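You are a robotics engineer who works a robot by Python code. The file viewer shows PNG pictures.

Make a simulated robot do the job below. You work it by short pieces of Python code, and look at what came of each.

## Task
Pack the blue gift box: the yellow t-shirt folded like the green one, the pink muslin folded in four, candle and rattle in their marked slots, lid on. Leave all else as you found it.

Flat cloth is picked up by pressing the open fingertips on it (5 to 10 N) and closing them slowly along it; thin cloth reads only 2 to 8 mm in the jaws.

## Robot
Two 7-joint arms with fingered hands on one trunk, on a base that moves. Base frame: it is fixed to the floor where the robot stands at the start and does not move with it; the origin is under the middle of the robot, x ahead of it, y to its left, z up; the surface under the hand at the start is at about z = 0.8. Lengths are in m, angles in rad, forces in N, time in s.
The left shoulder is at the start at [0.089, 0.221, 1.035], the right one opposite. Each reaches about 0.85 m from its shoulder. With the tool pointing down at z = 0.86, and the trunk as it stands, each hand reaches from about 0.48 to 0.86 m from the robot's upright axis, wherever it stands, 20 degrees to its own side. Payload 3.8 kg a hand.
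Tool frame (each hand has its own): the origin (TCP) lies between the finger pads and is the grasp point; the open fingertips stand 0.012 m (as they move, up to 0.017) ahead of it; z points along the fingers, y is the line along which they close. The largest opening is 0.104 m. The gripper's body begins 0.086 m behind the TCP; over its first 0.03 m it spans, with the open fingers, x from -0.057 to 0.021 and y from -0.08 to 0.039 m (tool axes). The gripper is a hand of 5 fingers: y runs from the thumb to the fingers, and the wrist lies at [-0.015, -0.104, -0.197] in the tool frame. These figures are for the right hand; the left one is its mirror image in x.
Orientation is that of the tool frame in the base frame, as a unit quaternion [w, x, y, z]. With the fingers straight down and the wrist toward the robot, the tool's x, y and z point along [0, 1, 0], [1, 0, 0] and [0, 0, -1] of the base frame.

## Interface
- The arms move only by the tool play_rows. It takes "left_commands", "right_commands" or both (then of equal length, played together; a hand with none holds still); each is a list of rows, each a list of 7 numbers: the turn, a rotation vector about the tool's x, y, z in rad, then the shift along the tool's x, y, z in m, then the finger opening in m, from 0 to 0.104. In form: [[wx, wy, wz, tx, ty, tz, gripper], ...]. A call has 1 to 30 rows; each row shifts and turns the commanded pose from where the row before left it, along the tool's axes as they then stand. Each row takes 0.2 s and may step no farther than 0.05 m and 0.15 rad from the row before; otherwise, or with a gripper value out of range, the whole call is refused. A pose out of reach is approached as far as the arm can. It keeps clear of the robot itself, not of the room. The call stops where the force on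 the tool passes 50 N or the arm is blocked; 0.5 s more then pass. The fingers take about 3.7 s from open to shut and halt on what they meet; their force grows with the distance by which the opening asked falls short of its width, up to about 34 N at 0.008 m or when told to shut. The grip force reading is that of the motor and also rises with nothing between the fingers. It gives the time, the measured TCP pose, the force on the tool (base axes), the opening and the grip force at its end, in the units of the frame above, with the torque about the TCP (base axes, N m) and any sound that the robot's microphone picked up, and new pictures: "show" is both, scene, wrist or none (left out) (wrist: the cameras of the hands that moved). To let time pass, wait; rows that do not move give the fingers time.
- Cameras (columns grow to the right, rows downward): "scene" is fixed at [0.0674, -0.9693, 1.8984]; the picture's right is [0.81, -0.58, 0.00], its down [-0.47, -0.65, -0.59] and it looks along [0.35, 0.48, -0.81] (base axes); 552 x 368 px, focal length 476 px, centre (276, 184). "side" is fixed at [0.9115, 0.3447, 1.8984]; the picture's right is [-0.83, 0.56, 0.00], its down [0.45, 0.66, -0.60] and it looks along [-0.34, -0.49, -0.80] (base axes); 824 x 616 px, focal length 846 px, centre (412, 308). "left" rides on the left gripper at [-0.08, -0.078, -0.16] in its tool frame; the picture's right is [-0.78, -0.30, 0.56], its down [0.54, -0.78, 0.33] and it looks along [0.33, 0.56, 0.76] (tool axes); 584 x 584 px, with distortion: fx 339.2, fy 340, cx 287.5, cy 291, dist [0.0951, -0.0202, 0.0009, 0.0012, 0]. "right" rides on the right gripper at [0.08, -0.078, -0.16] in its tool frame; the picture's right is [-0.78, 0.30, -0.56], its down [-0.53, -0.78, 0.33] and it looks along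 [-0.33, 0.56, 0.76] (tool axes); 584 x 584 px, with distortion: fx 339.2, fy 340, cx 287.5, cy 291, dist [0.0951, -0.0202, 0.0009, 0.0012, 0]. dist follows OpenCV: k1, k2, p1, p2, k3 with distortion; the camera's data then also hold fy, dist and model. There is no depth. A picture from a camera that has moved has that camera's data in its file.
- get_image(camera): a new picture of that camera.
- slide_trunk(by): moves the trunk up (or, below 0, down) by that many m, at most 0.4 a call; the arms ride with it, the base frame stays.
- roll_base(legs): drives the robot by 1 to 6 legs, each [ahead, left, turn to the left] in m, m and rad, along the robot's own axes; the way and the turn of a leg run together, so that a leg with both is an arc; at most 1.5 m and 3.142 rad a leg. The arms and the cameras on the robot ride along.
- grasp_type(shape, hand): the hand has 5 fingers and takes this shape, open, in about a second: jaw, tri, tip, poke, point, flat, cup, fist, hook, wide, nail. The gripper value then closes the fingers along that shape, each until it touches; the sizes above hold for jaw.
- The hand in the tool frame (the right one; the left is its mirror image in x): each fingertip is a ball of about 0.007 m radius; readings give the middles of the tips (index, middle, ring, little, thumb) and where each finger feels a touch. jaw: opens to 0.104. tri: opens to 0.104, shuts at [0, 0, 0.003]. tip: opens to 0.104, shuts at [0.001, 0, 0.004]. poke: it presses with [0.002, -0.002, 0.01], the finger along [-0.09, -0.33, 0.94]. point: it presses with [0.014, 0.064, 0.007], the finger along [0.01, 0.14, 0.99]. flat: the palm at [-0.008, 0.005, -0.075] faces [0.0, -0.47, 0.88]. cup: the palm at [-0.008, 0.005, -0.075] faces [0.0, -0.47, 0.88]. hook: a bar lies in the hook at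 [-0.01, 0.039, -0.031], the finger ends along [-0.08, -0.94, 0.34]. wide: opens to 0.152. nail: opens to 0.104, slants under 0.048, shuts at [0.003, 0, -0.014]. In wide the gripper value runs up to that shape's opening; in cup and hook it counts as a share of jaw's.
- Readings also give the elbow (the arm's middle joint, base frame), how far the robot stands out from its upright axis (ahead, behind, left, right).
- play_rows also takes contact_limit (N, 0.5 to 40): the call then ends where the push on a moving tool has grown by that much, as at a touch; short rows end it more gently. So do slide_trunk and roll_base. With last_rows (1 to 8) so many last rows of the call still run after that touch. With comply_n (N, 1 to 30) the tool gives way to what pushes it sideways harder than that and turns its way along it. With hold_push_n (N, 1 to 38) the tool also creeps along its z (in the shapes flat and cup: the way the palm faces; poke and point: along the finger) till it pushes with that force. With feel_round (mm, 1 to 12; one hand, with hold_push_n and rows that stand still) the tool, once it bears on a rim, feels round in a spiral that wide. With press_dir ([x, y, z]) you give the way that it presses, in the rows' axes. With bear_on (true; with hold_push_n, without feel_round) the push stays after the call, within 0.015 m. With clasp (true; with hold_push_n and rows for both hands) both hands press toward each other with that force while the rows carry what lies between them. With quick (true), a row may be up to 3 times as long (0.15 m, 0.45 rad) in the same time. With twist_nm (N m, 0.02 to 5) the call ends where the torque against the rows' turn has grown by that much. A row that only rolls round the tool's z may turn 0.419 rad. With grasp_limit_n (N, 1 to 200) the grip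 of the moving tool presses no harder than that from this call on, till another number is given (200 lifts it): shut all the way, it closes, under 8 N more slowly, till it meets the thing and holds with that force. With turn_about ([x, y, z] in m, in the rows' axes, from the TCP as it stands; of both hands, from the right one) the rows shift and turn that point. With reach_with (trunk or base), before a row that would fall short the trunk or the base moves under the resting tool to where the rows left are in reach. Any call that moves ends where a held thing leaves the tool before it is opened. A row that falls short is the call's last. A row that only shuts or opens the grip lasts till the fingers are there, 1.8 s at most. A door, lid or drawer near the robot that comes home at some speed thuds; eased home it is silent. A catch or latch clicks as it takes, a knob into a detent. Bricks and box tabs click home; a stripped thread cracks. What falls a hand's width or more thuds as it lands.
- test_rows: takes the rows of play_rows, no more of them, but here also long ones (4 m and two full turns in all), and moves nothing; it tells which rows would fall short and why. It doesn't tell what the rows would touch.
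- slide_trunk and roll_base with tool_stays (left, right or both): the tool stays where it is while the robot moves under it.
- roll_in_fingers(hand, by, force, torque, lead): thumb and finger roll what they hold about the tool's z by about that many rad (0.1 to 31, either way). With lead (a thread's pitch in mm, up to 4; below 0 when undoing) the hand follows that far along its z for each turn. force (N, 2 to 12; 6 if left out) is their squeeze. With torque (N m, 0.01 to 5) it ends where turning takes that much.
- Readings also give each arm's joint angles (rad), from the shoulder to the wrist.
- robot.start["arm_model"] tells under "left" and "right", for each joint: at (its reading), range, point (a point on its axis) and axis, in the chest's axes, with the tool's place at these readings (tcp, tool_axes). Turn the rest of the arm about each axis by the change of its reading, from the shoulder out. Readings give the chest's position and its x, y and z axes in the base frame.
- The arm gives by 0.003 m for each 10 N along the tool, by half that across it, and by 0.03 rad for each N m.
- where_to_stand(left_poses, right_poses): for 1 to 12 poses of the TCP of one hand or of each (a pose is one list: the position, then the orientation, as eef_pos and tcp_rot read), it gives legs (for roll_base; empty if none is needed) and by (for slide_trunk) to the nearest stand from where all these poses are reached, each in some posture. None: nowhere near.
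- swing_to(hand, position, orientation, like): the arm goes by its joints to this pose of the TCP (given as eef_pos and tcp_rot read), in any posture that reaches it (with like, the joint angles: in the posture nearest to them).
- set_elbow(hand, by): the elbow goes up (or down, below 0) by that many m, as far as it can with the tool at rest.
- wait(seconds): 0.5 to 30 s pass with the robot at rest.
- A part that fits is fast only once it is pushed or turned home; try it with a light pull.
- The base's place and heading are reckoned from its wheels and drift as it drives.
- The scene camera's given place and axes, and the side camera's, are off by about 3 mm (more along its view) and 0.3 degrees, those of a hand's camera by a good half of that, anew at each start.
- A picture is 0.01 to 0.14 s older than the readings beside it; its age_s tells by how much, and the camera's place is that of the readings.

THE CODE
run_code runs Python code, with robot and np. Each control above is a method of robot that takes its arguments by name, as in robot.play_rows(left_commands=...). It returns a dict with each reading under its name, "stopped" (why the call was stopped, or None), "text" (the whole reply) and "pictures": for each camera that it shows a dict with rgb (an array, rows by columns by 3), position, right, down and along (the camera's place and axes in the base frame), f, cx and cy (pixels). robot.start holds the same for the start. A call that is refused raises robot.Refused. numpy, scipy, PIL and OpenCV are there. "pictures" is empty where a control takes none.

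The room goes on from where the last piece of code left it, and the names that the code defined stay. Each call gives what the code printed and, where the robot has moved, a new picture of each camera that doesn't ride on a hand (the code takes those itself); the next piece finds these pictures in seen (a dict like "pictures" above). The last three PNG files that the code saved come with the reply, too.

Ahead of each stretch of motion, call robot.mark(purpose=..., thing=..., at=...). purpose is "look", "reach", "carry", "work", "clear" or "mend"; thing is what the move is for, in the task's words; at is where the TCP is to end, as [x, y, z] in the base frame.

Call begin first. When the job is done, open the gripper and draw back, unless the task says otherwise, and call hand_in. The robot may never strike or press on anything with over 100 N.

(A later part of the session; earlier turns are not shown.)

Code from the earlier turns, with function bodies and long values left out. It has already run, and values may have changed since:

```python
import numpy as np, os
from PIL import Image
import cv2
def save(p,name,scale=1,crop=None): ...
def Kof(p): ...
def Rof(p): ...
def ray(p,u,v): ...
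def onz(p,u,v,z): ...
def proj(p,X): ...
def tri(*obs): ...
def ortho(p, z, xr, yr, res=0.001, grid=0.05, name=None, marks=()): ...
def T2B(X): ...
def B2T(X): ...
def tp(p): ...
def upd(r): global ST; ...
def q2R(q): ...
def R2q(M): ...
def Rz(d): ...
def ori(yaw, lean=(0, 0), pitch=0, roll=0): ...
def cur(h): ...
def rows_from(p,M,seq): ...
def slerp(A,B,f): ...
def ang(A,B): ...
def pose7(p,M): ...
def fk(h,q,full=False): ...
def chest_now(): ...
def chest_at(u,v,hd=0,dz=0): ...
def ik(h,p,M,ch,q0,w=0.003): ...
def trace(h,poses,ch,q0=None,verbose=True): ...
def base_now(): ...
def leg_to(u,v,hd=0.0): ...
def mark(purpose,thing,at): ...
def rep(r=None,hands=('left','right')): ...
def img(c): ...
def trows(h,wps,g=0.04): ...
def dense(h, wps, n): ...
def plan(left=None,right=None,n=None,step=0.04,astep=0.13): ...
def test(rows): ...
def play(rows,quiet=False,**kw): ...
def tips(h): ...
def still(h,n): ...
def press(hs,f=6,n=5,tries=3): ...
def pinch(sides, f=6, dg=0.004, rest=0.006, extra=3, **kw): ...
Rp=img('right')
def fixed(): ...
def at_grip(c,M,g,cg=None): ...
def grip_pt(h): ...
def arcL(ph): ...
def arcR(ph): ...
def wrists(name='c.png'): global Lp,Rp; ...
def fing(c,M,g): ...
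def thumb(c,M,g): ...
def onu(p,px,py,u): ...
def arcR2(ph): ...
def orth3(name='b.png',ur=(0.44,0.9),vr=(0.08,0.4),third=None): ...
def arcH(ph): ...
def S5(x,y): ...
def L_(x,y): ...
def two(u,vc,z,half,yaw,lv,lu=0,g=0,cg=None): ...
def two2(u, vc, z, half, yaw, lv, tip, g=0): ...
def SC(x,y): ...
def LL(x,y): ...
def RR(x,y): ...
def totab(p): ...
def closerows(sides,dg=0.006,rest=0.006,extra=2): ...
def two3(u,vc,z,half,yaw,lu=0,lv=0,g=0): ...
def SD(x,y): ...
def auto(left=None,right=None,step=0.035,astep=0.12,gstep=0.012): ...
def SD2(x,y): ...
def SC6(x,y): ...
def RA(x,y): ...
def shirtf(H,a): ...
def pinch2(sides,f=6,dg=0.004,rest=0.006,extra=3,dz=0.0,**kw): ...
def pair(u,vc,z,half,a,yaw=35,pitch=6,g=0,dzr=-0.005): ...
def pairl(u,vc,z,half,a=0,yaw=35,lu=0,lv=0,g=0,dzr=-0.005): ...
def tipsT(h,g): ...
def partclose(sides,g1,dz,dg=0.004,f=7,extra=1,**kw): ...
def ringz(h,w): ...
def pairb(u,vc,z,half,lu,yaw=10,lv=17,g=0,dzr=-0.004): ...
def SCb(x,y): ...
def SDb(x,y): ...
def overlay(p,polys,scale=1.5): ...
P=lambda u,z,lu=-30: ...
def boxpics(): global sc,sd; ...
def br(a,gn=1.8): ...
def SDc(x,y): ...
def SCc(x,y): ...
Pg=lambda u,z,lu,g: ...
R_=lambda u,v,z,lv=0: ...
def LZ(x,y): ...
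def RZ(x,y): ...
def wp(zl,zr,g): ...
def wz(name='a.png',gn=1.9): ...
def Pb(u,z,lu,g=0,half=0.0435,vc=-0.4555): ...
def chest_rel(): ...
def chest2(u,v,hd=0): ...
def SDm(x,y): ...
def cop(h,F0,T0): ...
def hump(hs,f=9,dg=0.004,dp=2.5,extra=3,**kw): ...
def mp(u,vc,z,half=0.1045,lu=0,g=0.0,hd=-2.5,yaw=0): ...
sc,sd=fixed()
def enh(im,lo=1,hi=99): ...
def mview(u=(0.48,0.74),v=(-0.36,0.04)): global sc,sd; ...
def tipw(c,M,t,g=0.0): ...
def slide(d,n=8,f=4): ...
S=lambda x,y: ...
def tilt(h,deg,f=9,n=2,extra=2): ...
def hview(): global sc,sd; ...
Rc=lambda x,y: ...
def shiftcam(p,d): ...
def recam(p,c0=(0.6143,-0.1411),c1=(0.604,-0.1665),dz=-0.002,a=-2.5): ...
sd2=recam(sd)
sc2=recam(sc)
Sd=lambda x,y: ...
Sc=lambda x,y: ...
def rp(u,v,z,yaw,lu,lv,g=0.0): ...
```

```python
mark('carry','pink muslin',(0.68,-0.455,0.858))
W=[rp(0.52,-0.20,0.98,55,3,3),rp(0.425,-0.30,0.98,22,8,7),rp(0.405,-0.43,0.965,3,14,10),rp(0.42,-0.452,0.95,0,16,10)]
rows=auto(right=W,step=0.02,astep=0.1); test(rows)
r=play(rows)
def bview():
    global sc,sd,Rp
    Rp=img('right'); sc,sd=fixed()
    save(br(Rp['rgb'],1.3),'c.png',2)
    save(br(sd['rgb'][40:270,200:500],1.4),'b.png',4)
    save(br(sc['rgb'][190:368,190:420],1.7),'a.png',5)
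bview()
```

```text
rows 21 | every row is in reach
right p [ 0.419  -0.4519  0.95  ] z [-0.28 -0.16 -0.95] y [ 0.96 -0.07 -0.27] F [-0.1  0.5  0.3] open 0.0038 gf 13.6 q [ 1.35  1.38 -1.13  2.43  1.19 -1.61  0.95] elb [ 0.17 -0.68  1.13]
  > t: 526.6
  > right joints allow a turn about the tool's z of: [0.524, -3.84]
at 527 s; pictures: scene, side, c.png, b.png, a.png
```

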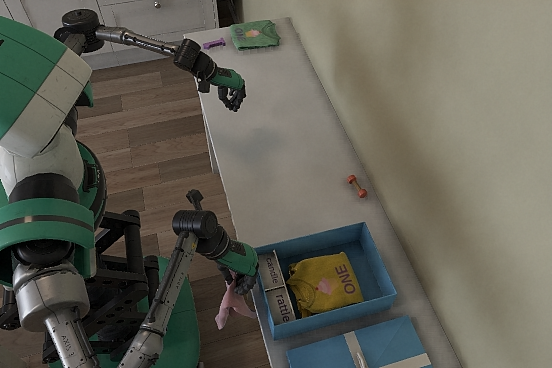

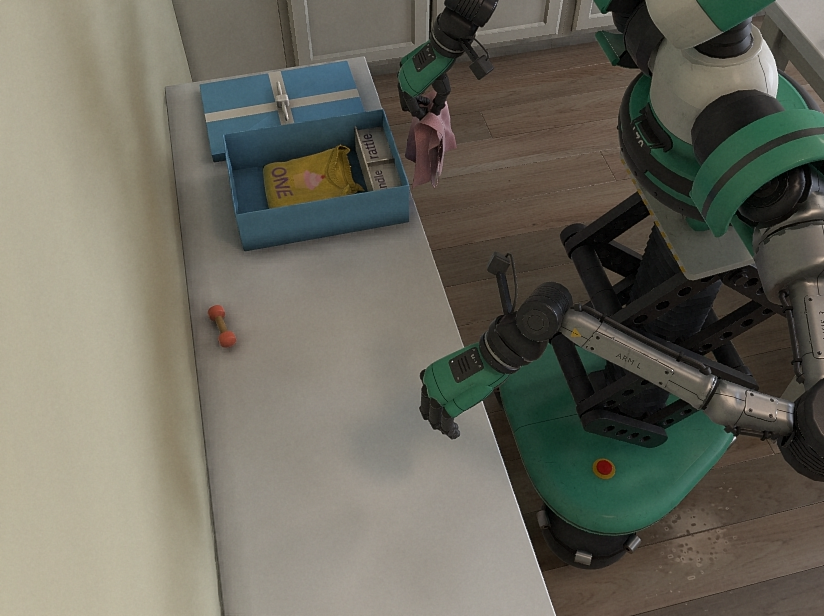

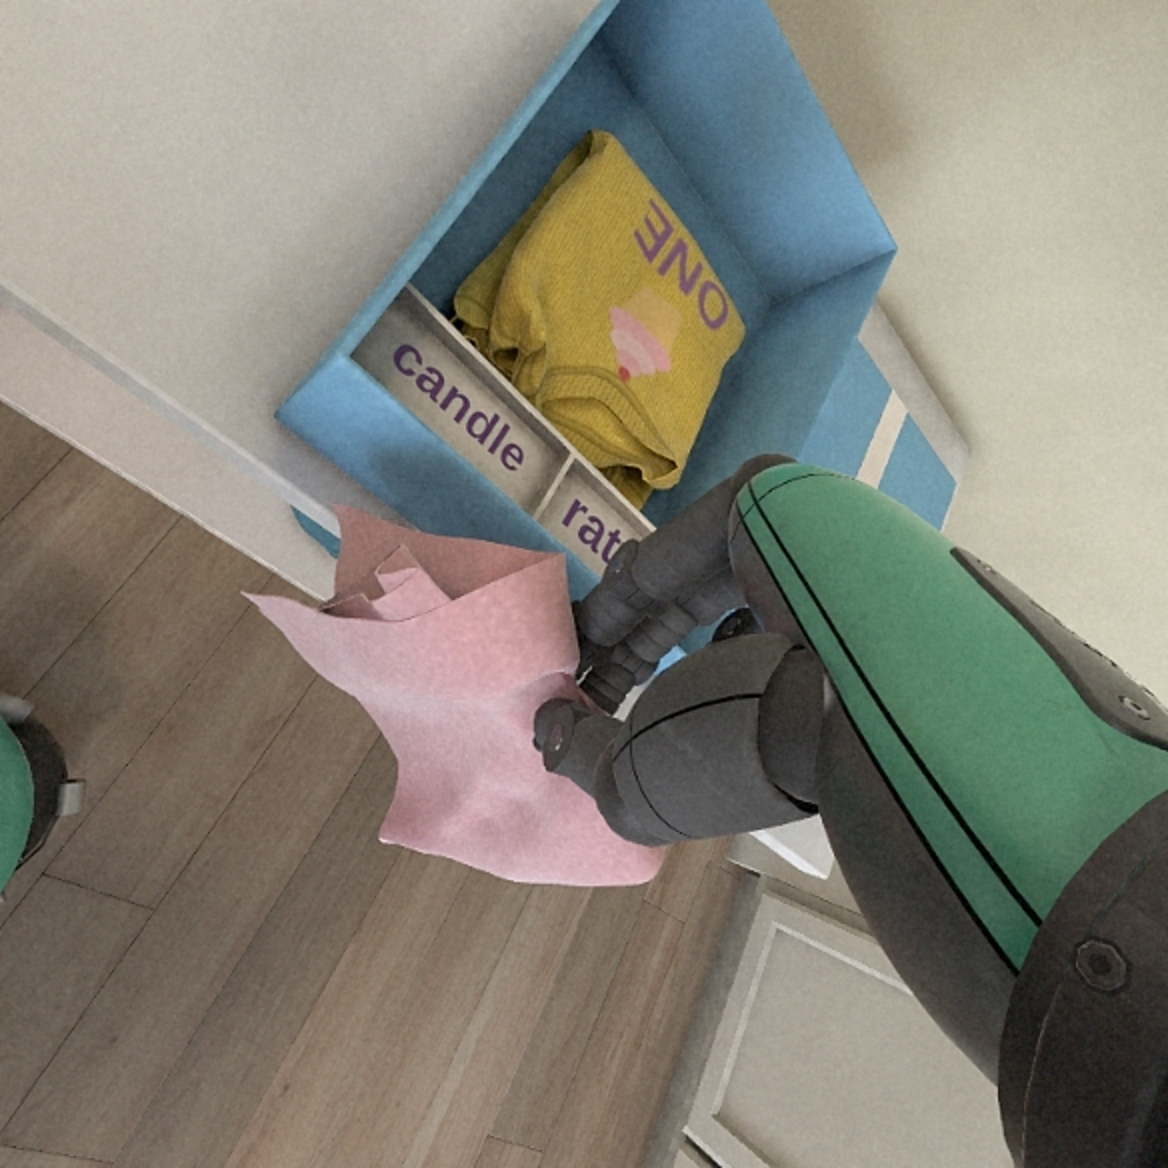

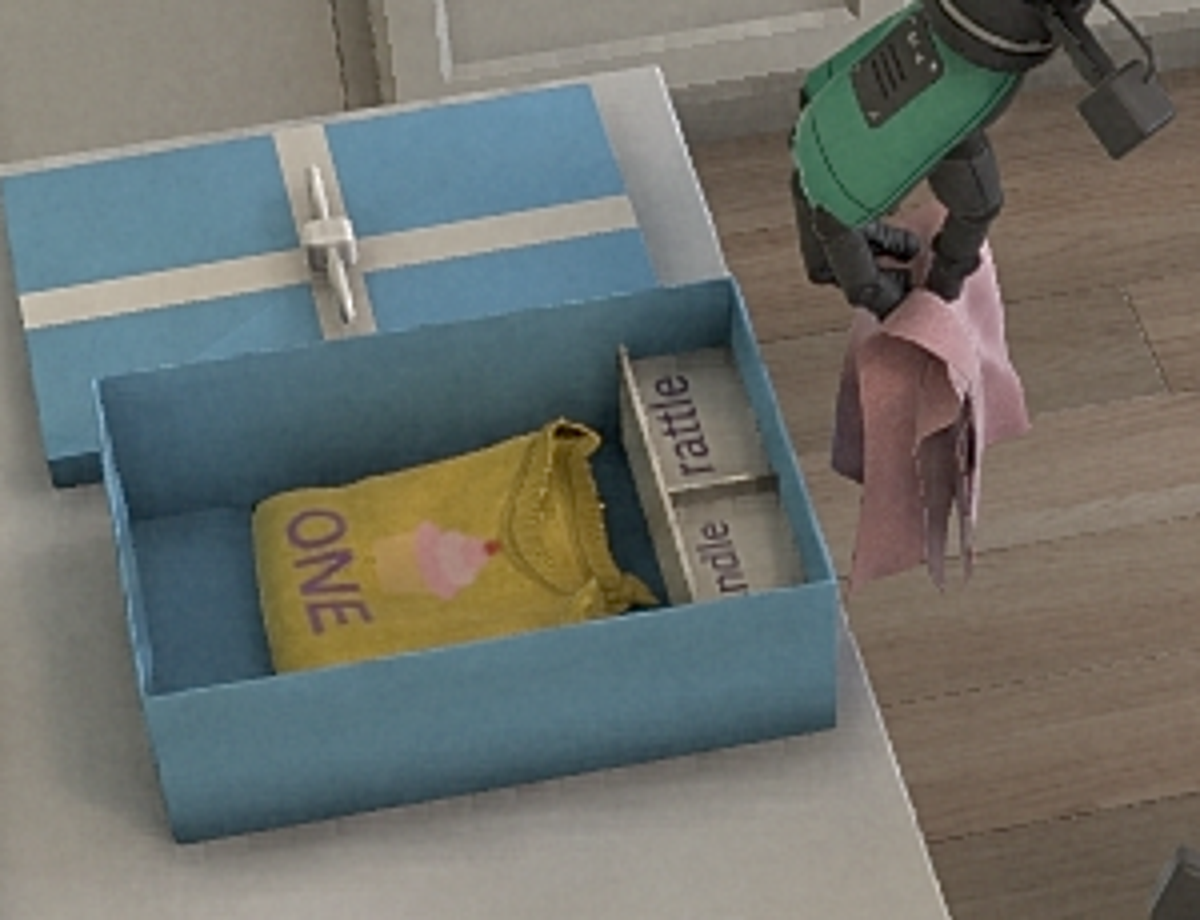

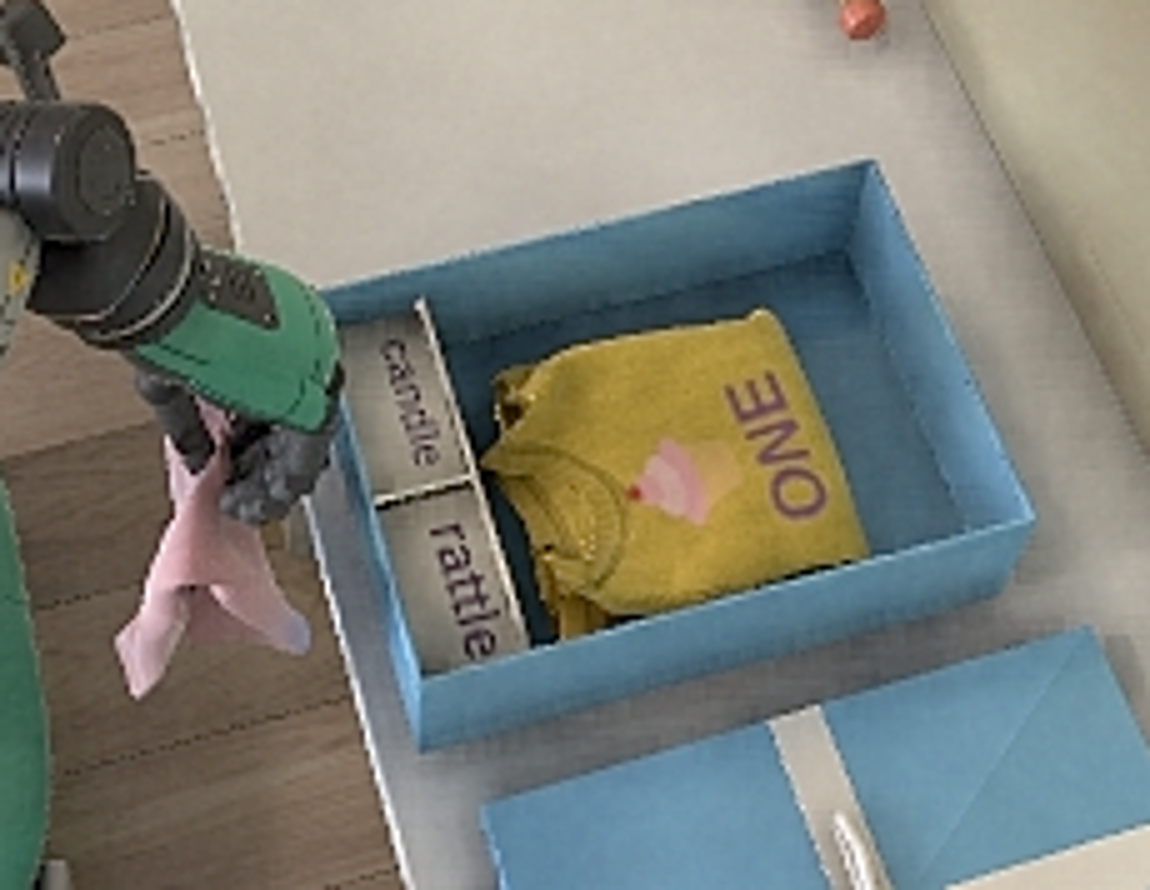

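```python
R2=lambda x,y:(Rp,x/2-0.25,y/2-0.25)
for z in(0.886,0.889):
    print(z,'NL',onz(*R2(277,414),z),'FR',onz(*R2(896,250),z),'Lrim',onz(*R2(617,0),z),'Frim',onz(*R2(768,0),z))
print('div',onz(*R2(573,455),0.853),'partL',onz(*R2(410,286),0.853))
W=[rp(0.45,-0.452,0.935,0,20,10),rp(0.50,-0.454,0.925,0,24,9),rp(0.56,-0.456,0.908,0,28,7),rp(0.60,-0.458,0.888,0,30,6)]
rows=auto(right=W,step=0.012,astep=0.1); test(rows)
```

```text
0.886 NL [ 0.4616 -0.3549  0.886 ] FR [ 0.7626 -0.5717  0.886 ] Lrim [ 0.6885 -0.3718  0.886 ] Frim [ 0.7743 -0.4285  0.886 ]
0.889 NL [ 0.4607 -0.3548  0.889 ] FR [ 0.7576 -0.5686  0.889 ] Lrim [ 0.6845 -0.3714  0.889 ] Frim [ 0.7691 -0.4273  0.889 ]
div [ 0.5386 -0.4643  0.853 ] partL [ 0.5462 -0.3687  0.853 ]
rows 17 | every row is in reach
at 529 s; pictures: scene, side
```

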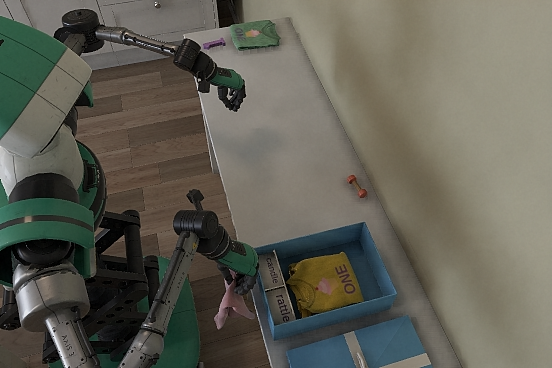

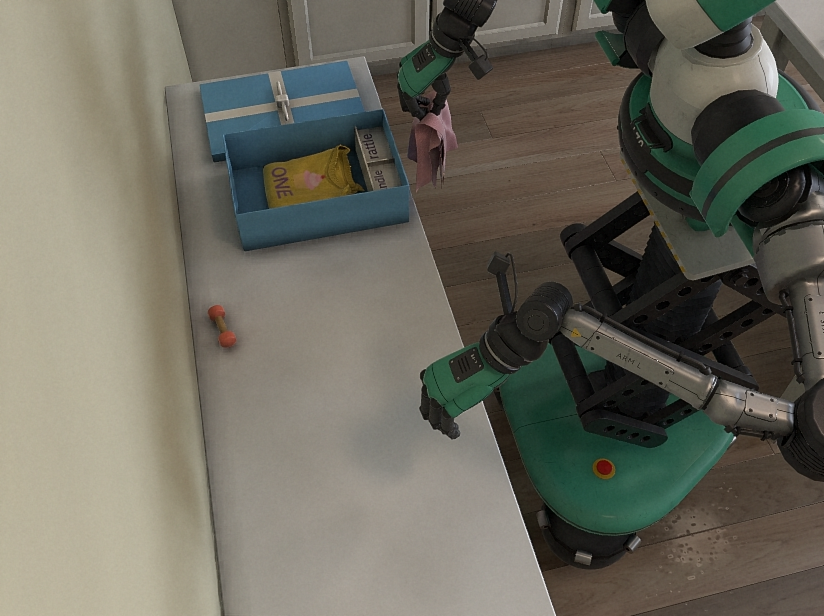

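```python
W=[rp(0.45,-0.458,0.935,0,20,10),rp(0.50,-0.463,0.925,0,24,9),rp(0.565,-0.467,0.908,0,28,7)]
rows=auto(right=W,step=0.012,astep=0.1)
r=play(rows)
bview()
```

```text
right p [ 0.5644 -0.4657  0.9072] z [-0.47 -0.09 -0.88] y [ 0.88 -0.07 -0.47] F [-0.2  0.3  0.7] open 0.0029 gf 14.3 q [ 1.4   0.92 -1.21  1.64  1.21 -1.63  0.62] elb [ 0.28 -0.62  1.1 ]
  > t: 531.7
  > right joints allow a turn about the tool's z of: [1.92, -1.745]
at 532 s; pictures: scene, side, c.png, b.png, a.png
```

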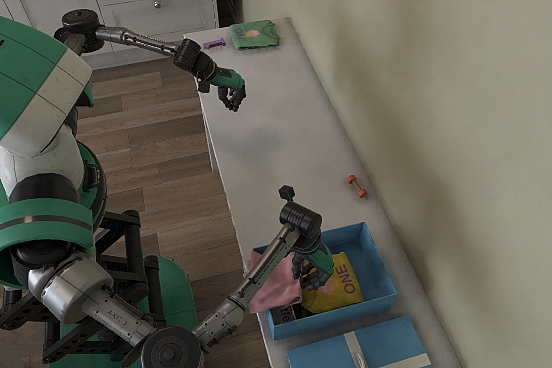

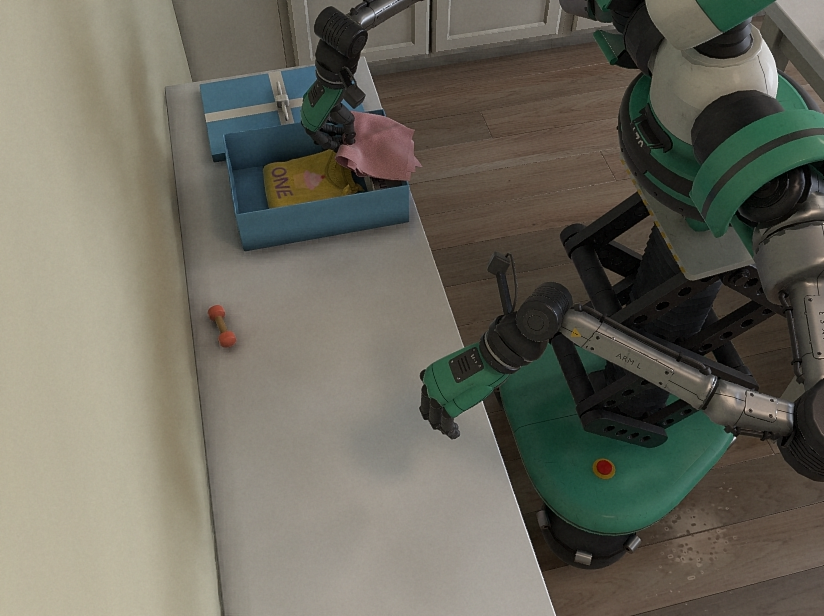

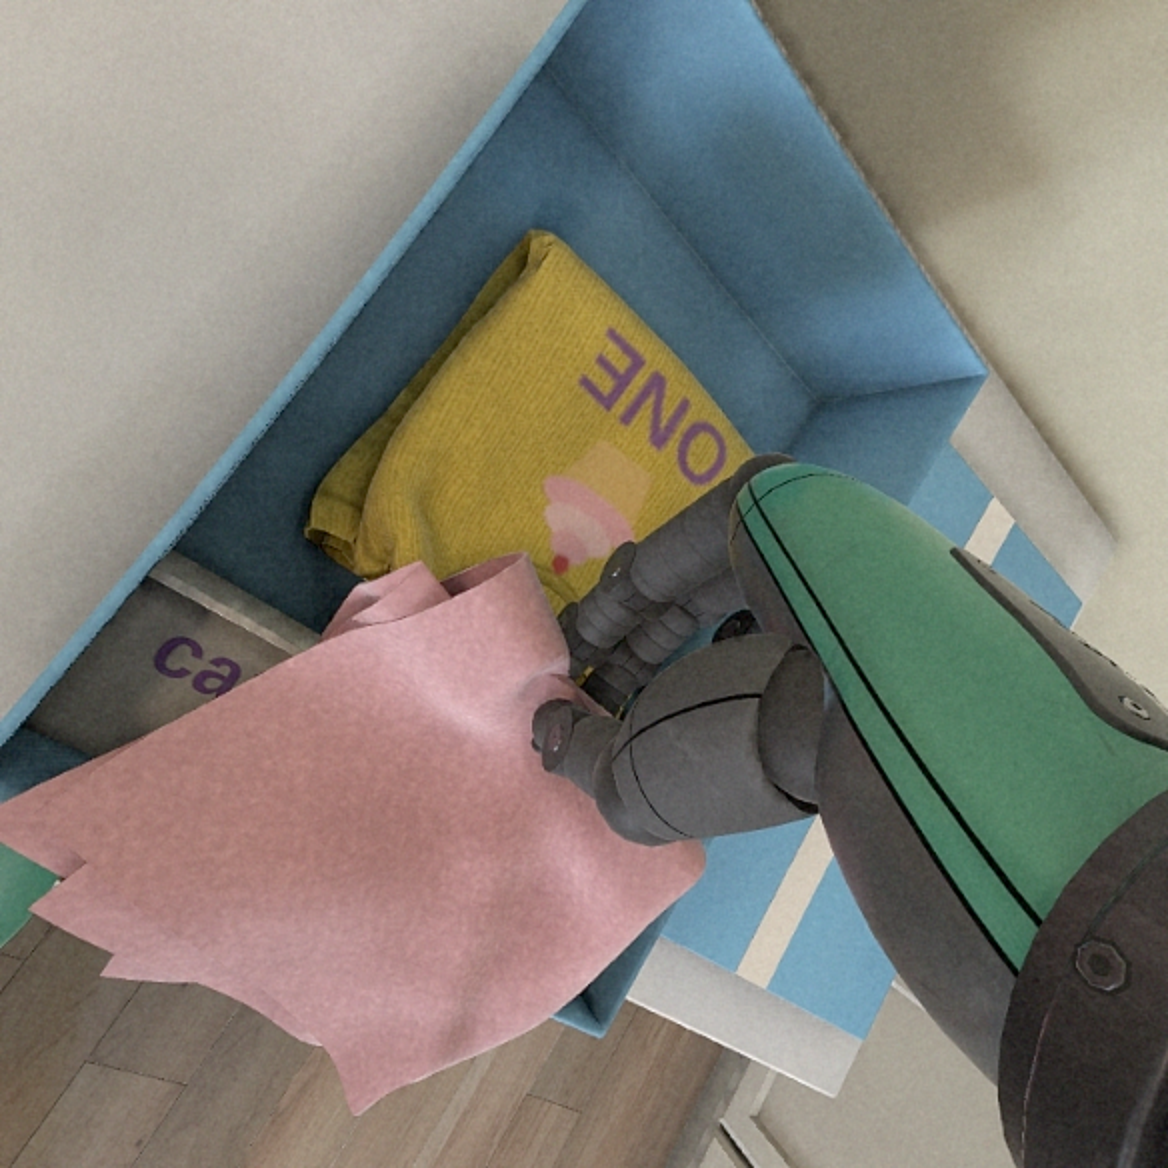

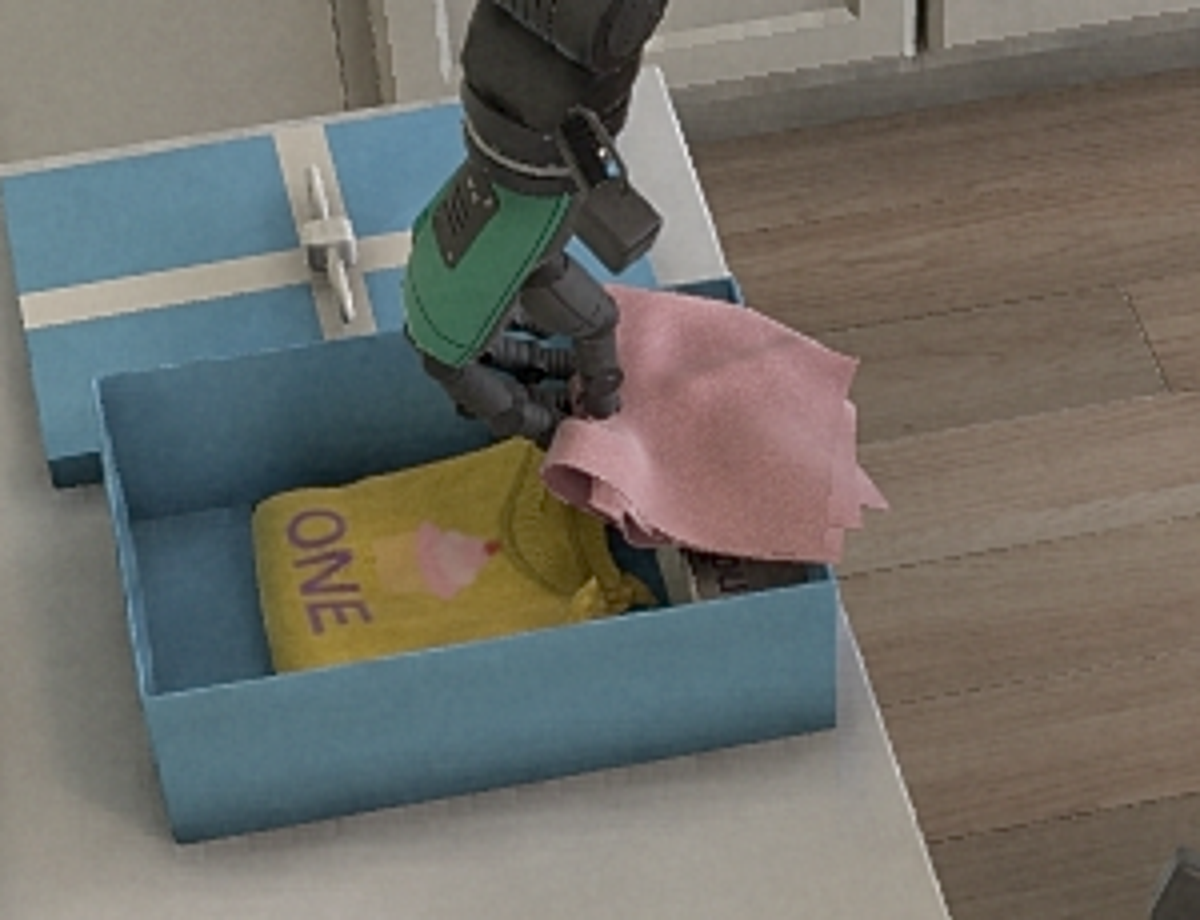

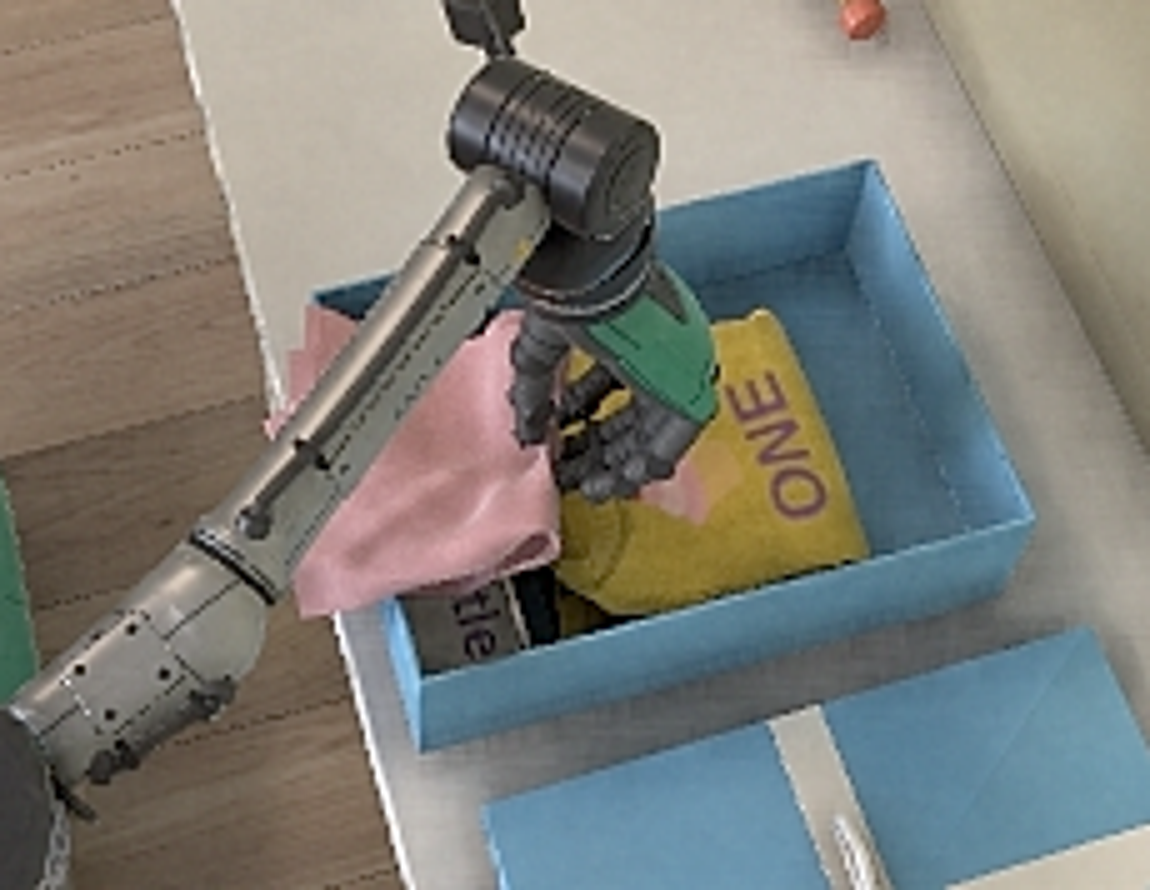

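```python
sd2=recam(sd); sc2=recam(sc)
Sd=lambda x,y:(sd2,200+x/4-0.375,40+y/4-0.375)
Sc=lambda x,y:(sc2,190+x/5-0.4,190+y/5-0.4)
print('c1',tri(R2(-15,830),Sd(841,562),Sc(308,305)))
print('c2',tri(R2(32,908),Sd(862,525),Sc(291,352)))
print('c3',tri(R2(103,975),Sd(888,507),Sc(265,430)))
print('e1',tri(R2(357,1114),Sd(860,360),Sc(303,613)))
print('e2',tri(R2(320,1045),Sd(855,405)))
print('ridgeL outer',tri(R2(527,553),Sd(545,470)),'inner',tri(R2(420,562),Sd(620,520)))
print('ridgeR',tri(R2(703,870),Sc(555,555)))
a=ortho(Rp,0.89,(0.40,0.80),(-0.60,-0.32),0.0004,0.02); save(br(a,1.2),'a.png',1)
```

```text
c1 (array([ 0.4737, -0.3674,  0.8876]), [0.007, 0.0037, 0.006])
c2 (array([ 0.4589, -0.3864,  0.8852]), [0.0076, 0.0051, 0.0054])
c3 (array([ 0.4379, -0.4123,  0.8663]), [0.0067, 0.005, 0.0056])
e1 (array([ 0.4241, -0.5024,  0.8702]), [0.0051, 0.0045, 0.0014])
e2 (array([ 0.4375, -0.4764,  0.8702]), [0.0047, 0.0047])
ridgeL outer (array([ 0.5886, -0.4213,  0.9286]), [0.0038, 0.0038]) inner (array([ 0.5685, -0.4052,  0.9093]), [0.01, 0.01])
ridgeR (array([ 0.5383, -0.5312,  0.9141]), [0.006, 0.006])
at 532 s; pictures: a.png
```

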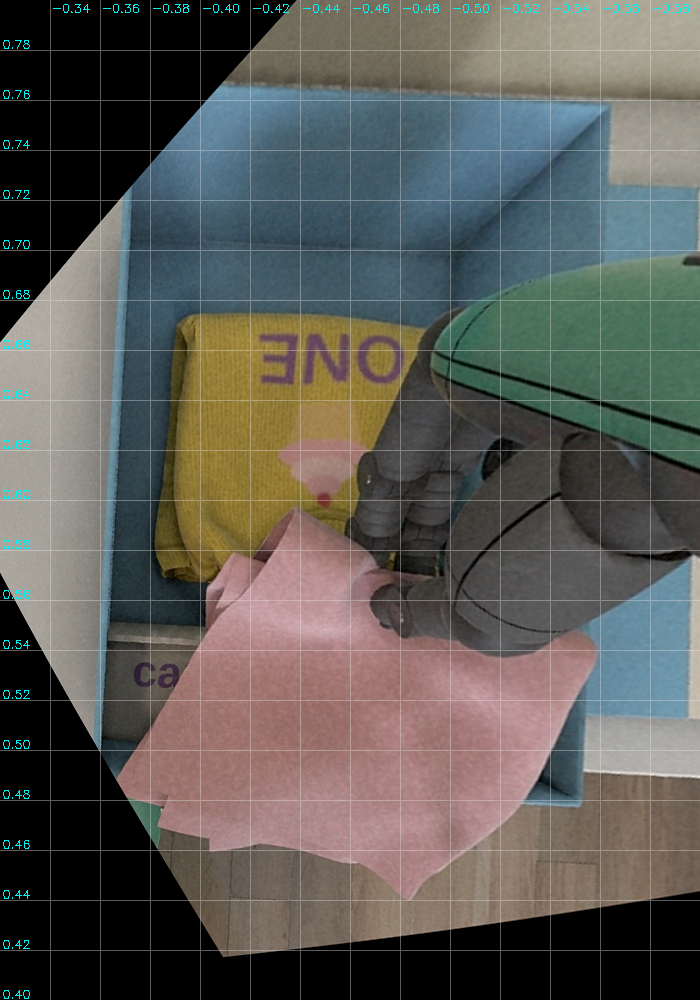

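```python
p1,M1=cur('right')
p0=np.array([0.419,-0.4519,0.95]); M0=Rz(-2.5)@ori(0,lean=(16,10))
def movecam(c,p1,M1,p0,M0):
    q=dict(c); R=M0@M1.T
    q['position']=p0+R@(np.array(c['position'])-p1)
    for k_ in('right','down','along'): q[k_]=R@np.array(c[k_])
    return q
Rp0=movecam(Rp,p1,M1,p0,M0); R0c=lambda x,y:(Rp0,x/2-0.25,y/2-0.25)
print('I thumb far',tri(R0c(382,840),Sd(1028,428),Sc(138,697)))
print('H finger far',tri(Sd(845,478),Sc(305,650)))
print('C',tri(R0c(335,505),Sd(853,593)))
for s in((968,582),(942,590),(975,500)):
    print('D?',s,tri(R0c(243,593),Sd(*s)))
print('A',tri(R0c(563,553),Sd(880,333)))
print('G',tri(R0c(657,878),Sd(935,205)),tri(R0c(657,878),Sc(205,585)))
print('B',tri(R0c(403,545),Sd(962,420)))
```

```text
I thumb far (array([ 0.3476, -0.4947,  0.815 ]), [0.0085, 0.0057, 0.004])
H finger far (array([ 0.4283, -0.4989,  0.8094]), [0.0044, 0.0044])
C (array([ 0.4594, -0.3908,  0.8466]), [0.0022, 0.0022])
D? (968, 582) (array([ 0.4131, -0.3798,  0.8519]), [0.0001, 0.0001])
D? (942, 590) (array([ 0.4183, -0.3834,  0.8434]), [0.005, 0.005])
D? (975, 500) (array([ 0.4109, -0.3734,  0.9045]), [0.0026, 0.0026])
A (array([ 0.445 , -0.4139,  0.973 ]), [0.0026, 0.0026])
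G (array([ 0.3906, -0.5058,  0.9527]), [0.0008, 0.0008]) (array([ 0.3871, -0.5103,  0.9493]), [0.0037, 0.0037])
B (array([ 0.4251, -0.3825,  0.9514]), [0.0084, 0.0084])
at 532 s; pictures: none, as the robot has not moved
```

```python
def enh2(im,s=4):
    im=cv2.resize(im.astype(np.uint8),None,fx=s,fy=s,interpolation=cv2.INTER_CUBIC)
    lab=cv2.cvtColor(im,cv2.COLOR_RGB2LAB); cl=cv2.createCLAHE(4.0,(4,4)); lab[...,0]=cl.apply(cv2.GaussianBlur(lab[...,0],(0,0),1.5))
    return cv2.cvtColor(lab,cv2.COLOR_LAB2RGB)
ims=[img('right')['rgb'].astype(float) for i in range(4)]; A=np.mean(ims,0)
Image.fromarray(enh2(A[260:584,0:370],4)).save('c.png')
B=np.mean([img('side')['rgb'].astype(float) for i in range(4)],0); Image.fromarray(enh2(B[100:200,320:435],10)).save('b.png')
C=np.mean([img('scene')['rgb'].astype(float) for i in range(4)],0); Image.fromarray(enh2(C[240:325,232:317],12)).save('a.png')
```

```text
at 534 s; pictures: c.png, b.png, a.png
```

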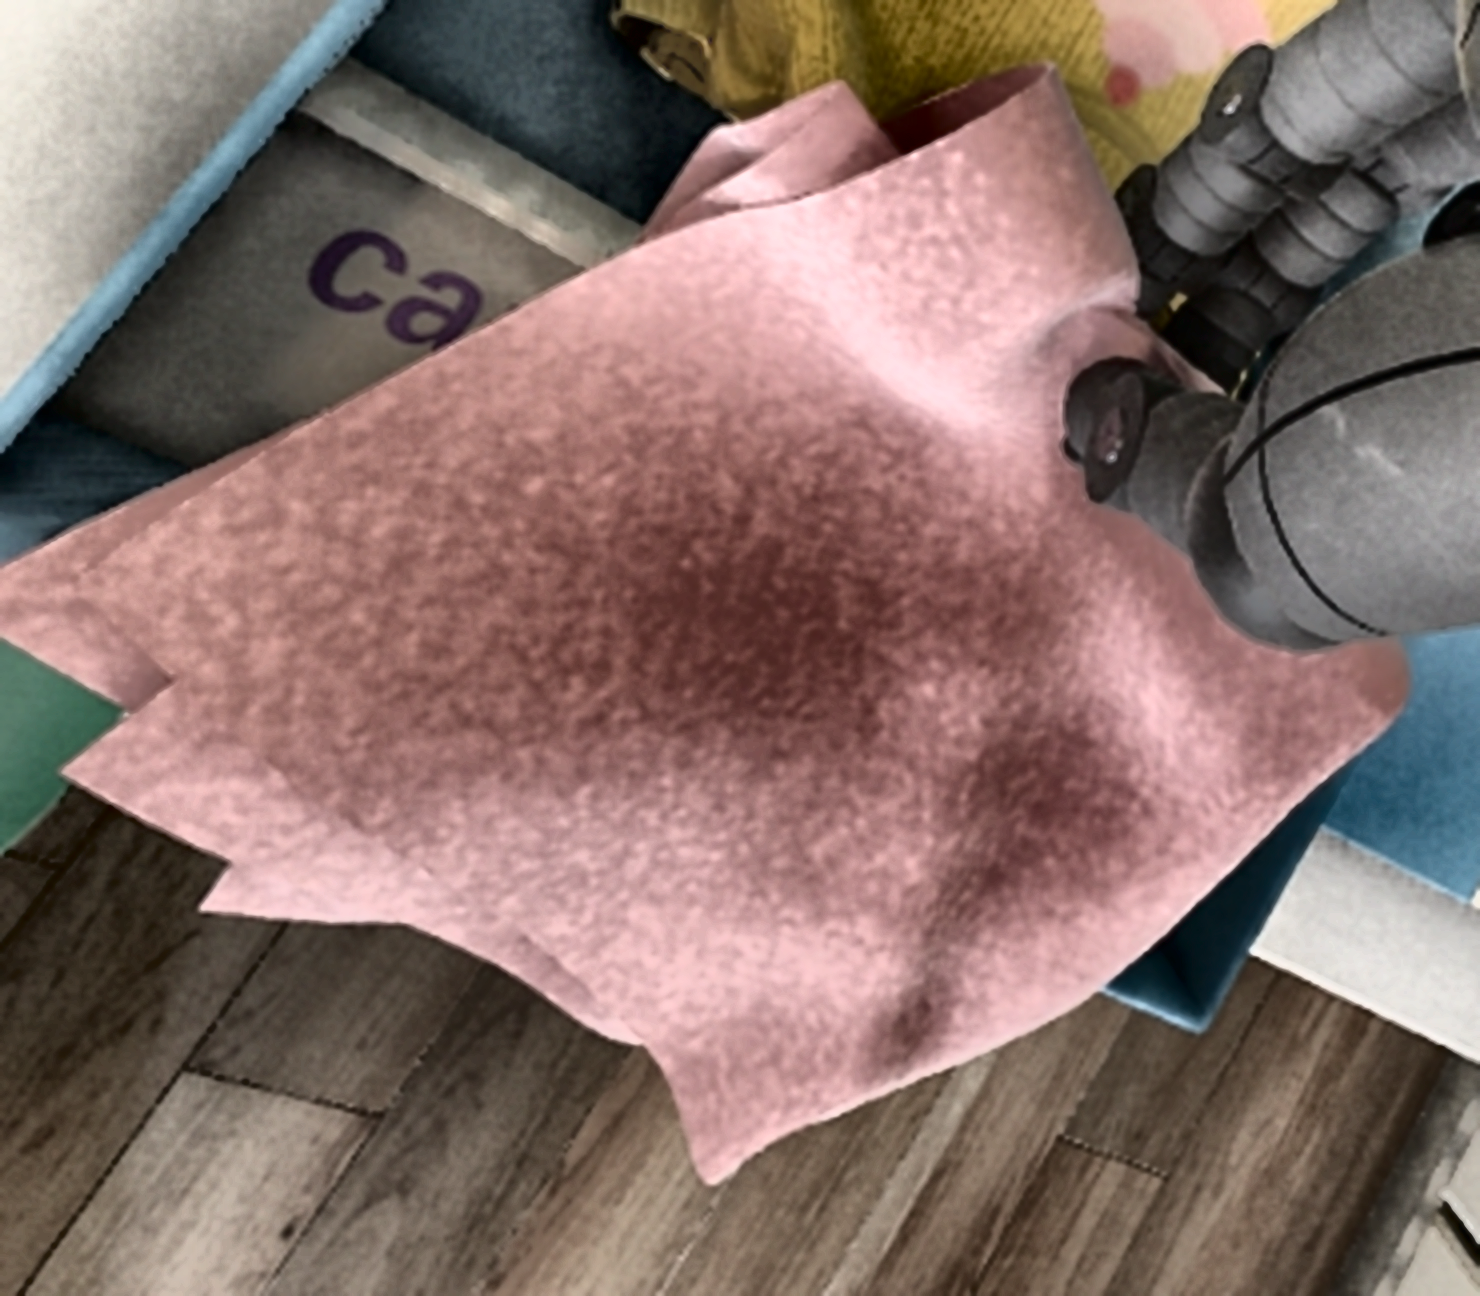

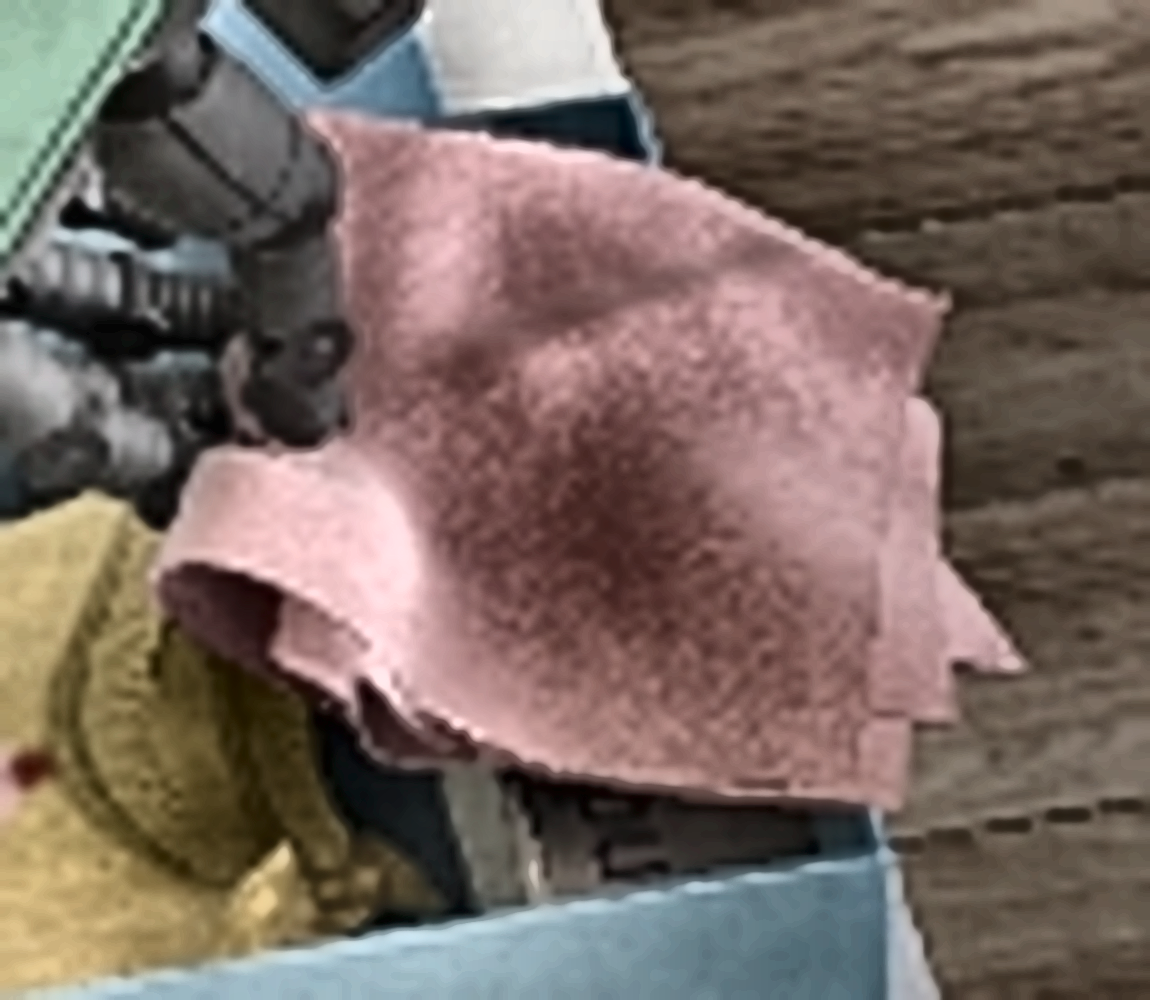

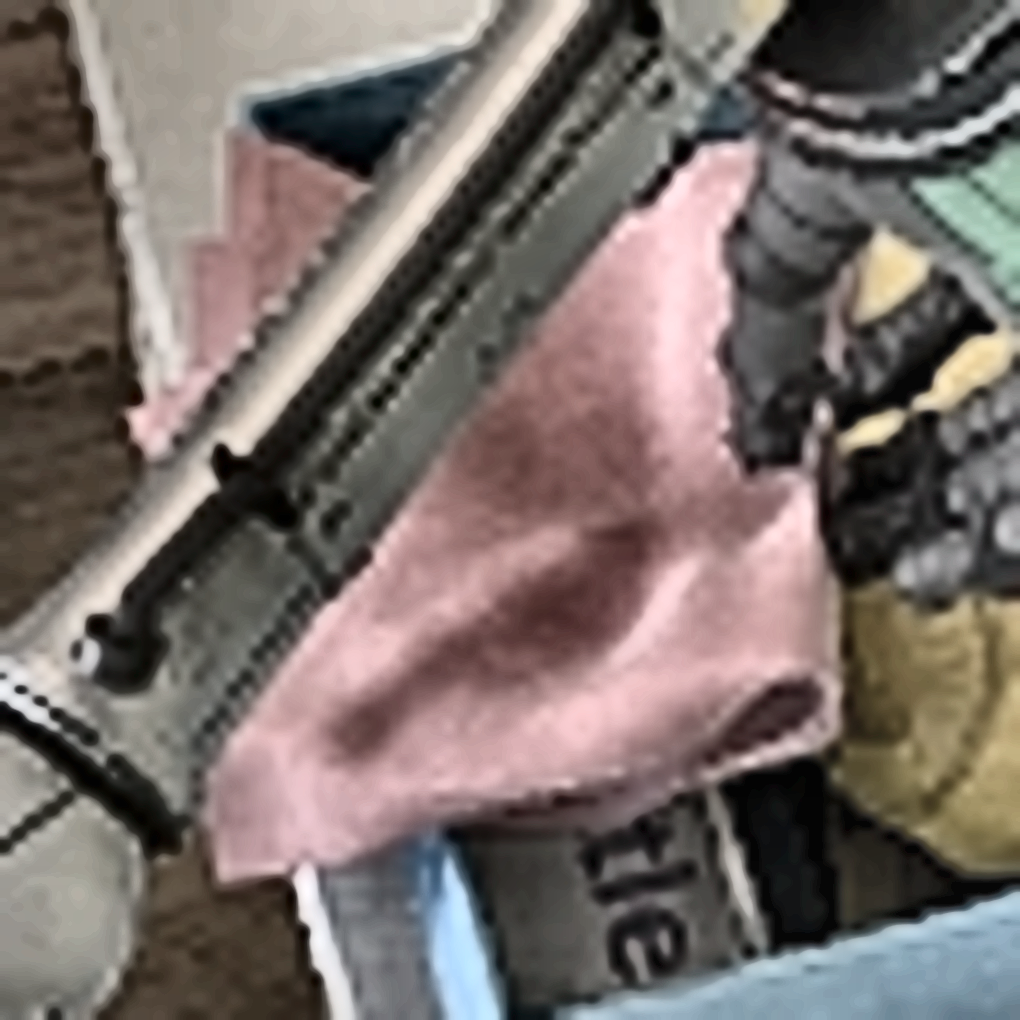

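```python
mark('mend','pink muslin',(0.44,-0.465,1.0))
W=[rp(0.535,-0.466,0.945,3,24,7),rp(0.485,-0.466,0.985,8,18,6),rp(0.44,-0.466,1.0,12,14,5)]
rows=auto(right=W,step=0.016,astep=0.1); test(rows)
r=play(rows)
print(base_now())
leg=leg_to(0.055,-0.40,np.radians(-2.7)); print(leg)
r=upd(robot.roll_base(legs=[leg],tool_stays='right')); rep(r,['left','right']); print(r['stopped'],base_now())
bview(); Lp=img('left'); save(np.hstack([br(Lp['rgb'],1.3),br(Rp['rgb'],1.3)]),'c.png',1.5)
```

```text
rows 10 | every row is in reach
right p [ 0.4404 -0.4661  1.001 ] z [-0.25 -0.08 -0.96] y [ 0.95  0.15 -0.26] F [-0.1  0.4  0.6] open 0.0029 gf 14.1 q [ 1.38  1.46 -0.99  2.29  1.47 -1.49  0.6 ] elb [ 0.15 -0.69  1.15]
  > t: 536.3
  > right joints allow a turn about the tool's z of: [2.443, -3.316]
(np.float64(0.061804340865731534), np.float64(-0.17587195185745927), np.float64(-0.05018882034913974))
[0.004104665067701428, -0.22419382708556393, 0.003064930545292839]
left p [ 0.5539 -0.1351  0.9271] z [-0.  0. -1.] y [ 1. -0. -0.] F [-0.1 -0.4 -0.5] open 0.0 gf 3.0 q [ 0.87  1.35 -0.76  2.18  0.95 -1.22  0.87] elb [0.2  0.09 1.1 ]
right p [ 0.4402 -0.4703  1.0007] z [-0.25 -0.08 -0.96] y [ 0.95  0.15 -0.26] F [0.3 0.4 0.5] open 0.0029 gf 14.3 q [ 1.54  0.66 -1.19  2.2   1.24 -1.79  1.2 ] elb [ 0.33 -0.79  1.12]
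None (np.float64(0.05905153237788556), np.float64(-0.4011379769154543), np.float64(-0.05018882034913974))
at 542 s; pictures: scene, side, b.png, a.png, c.png
```

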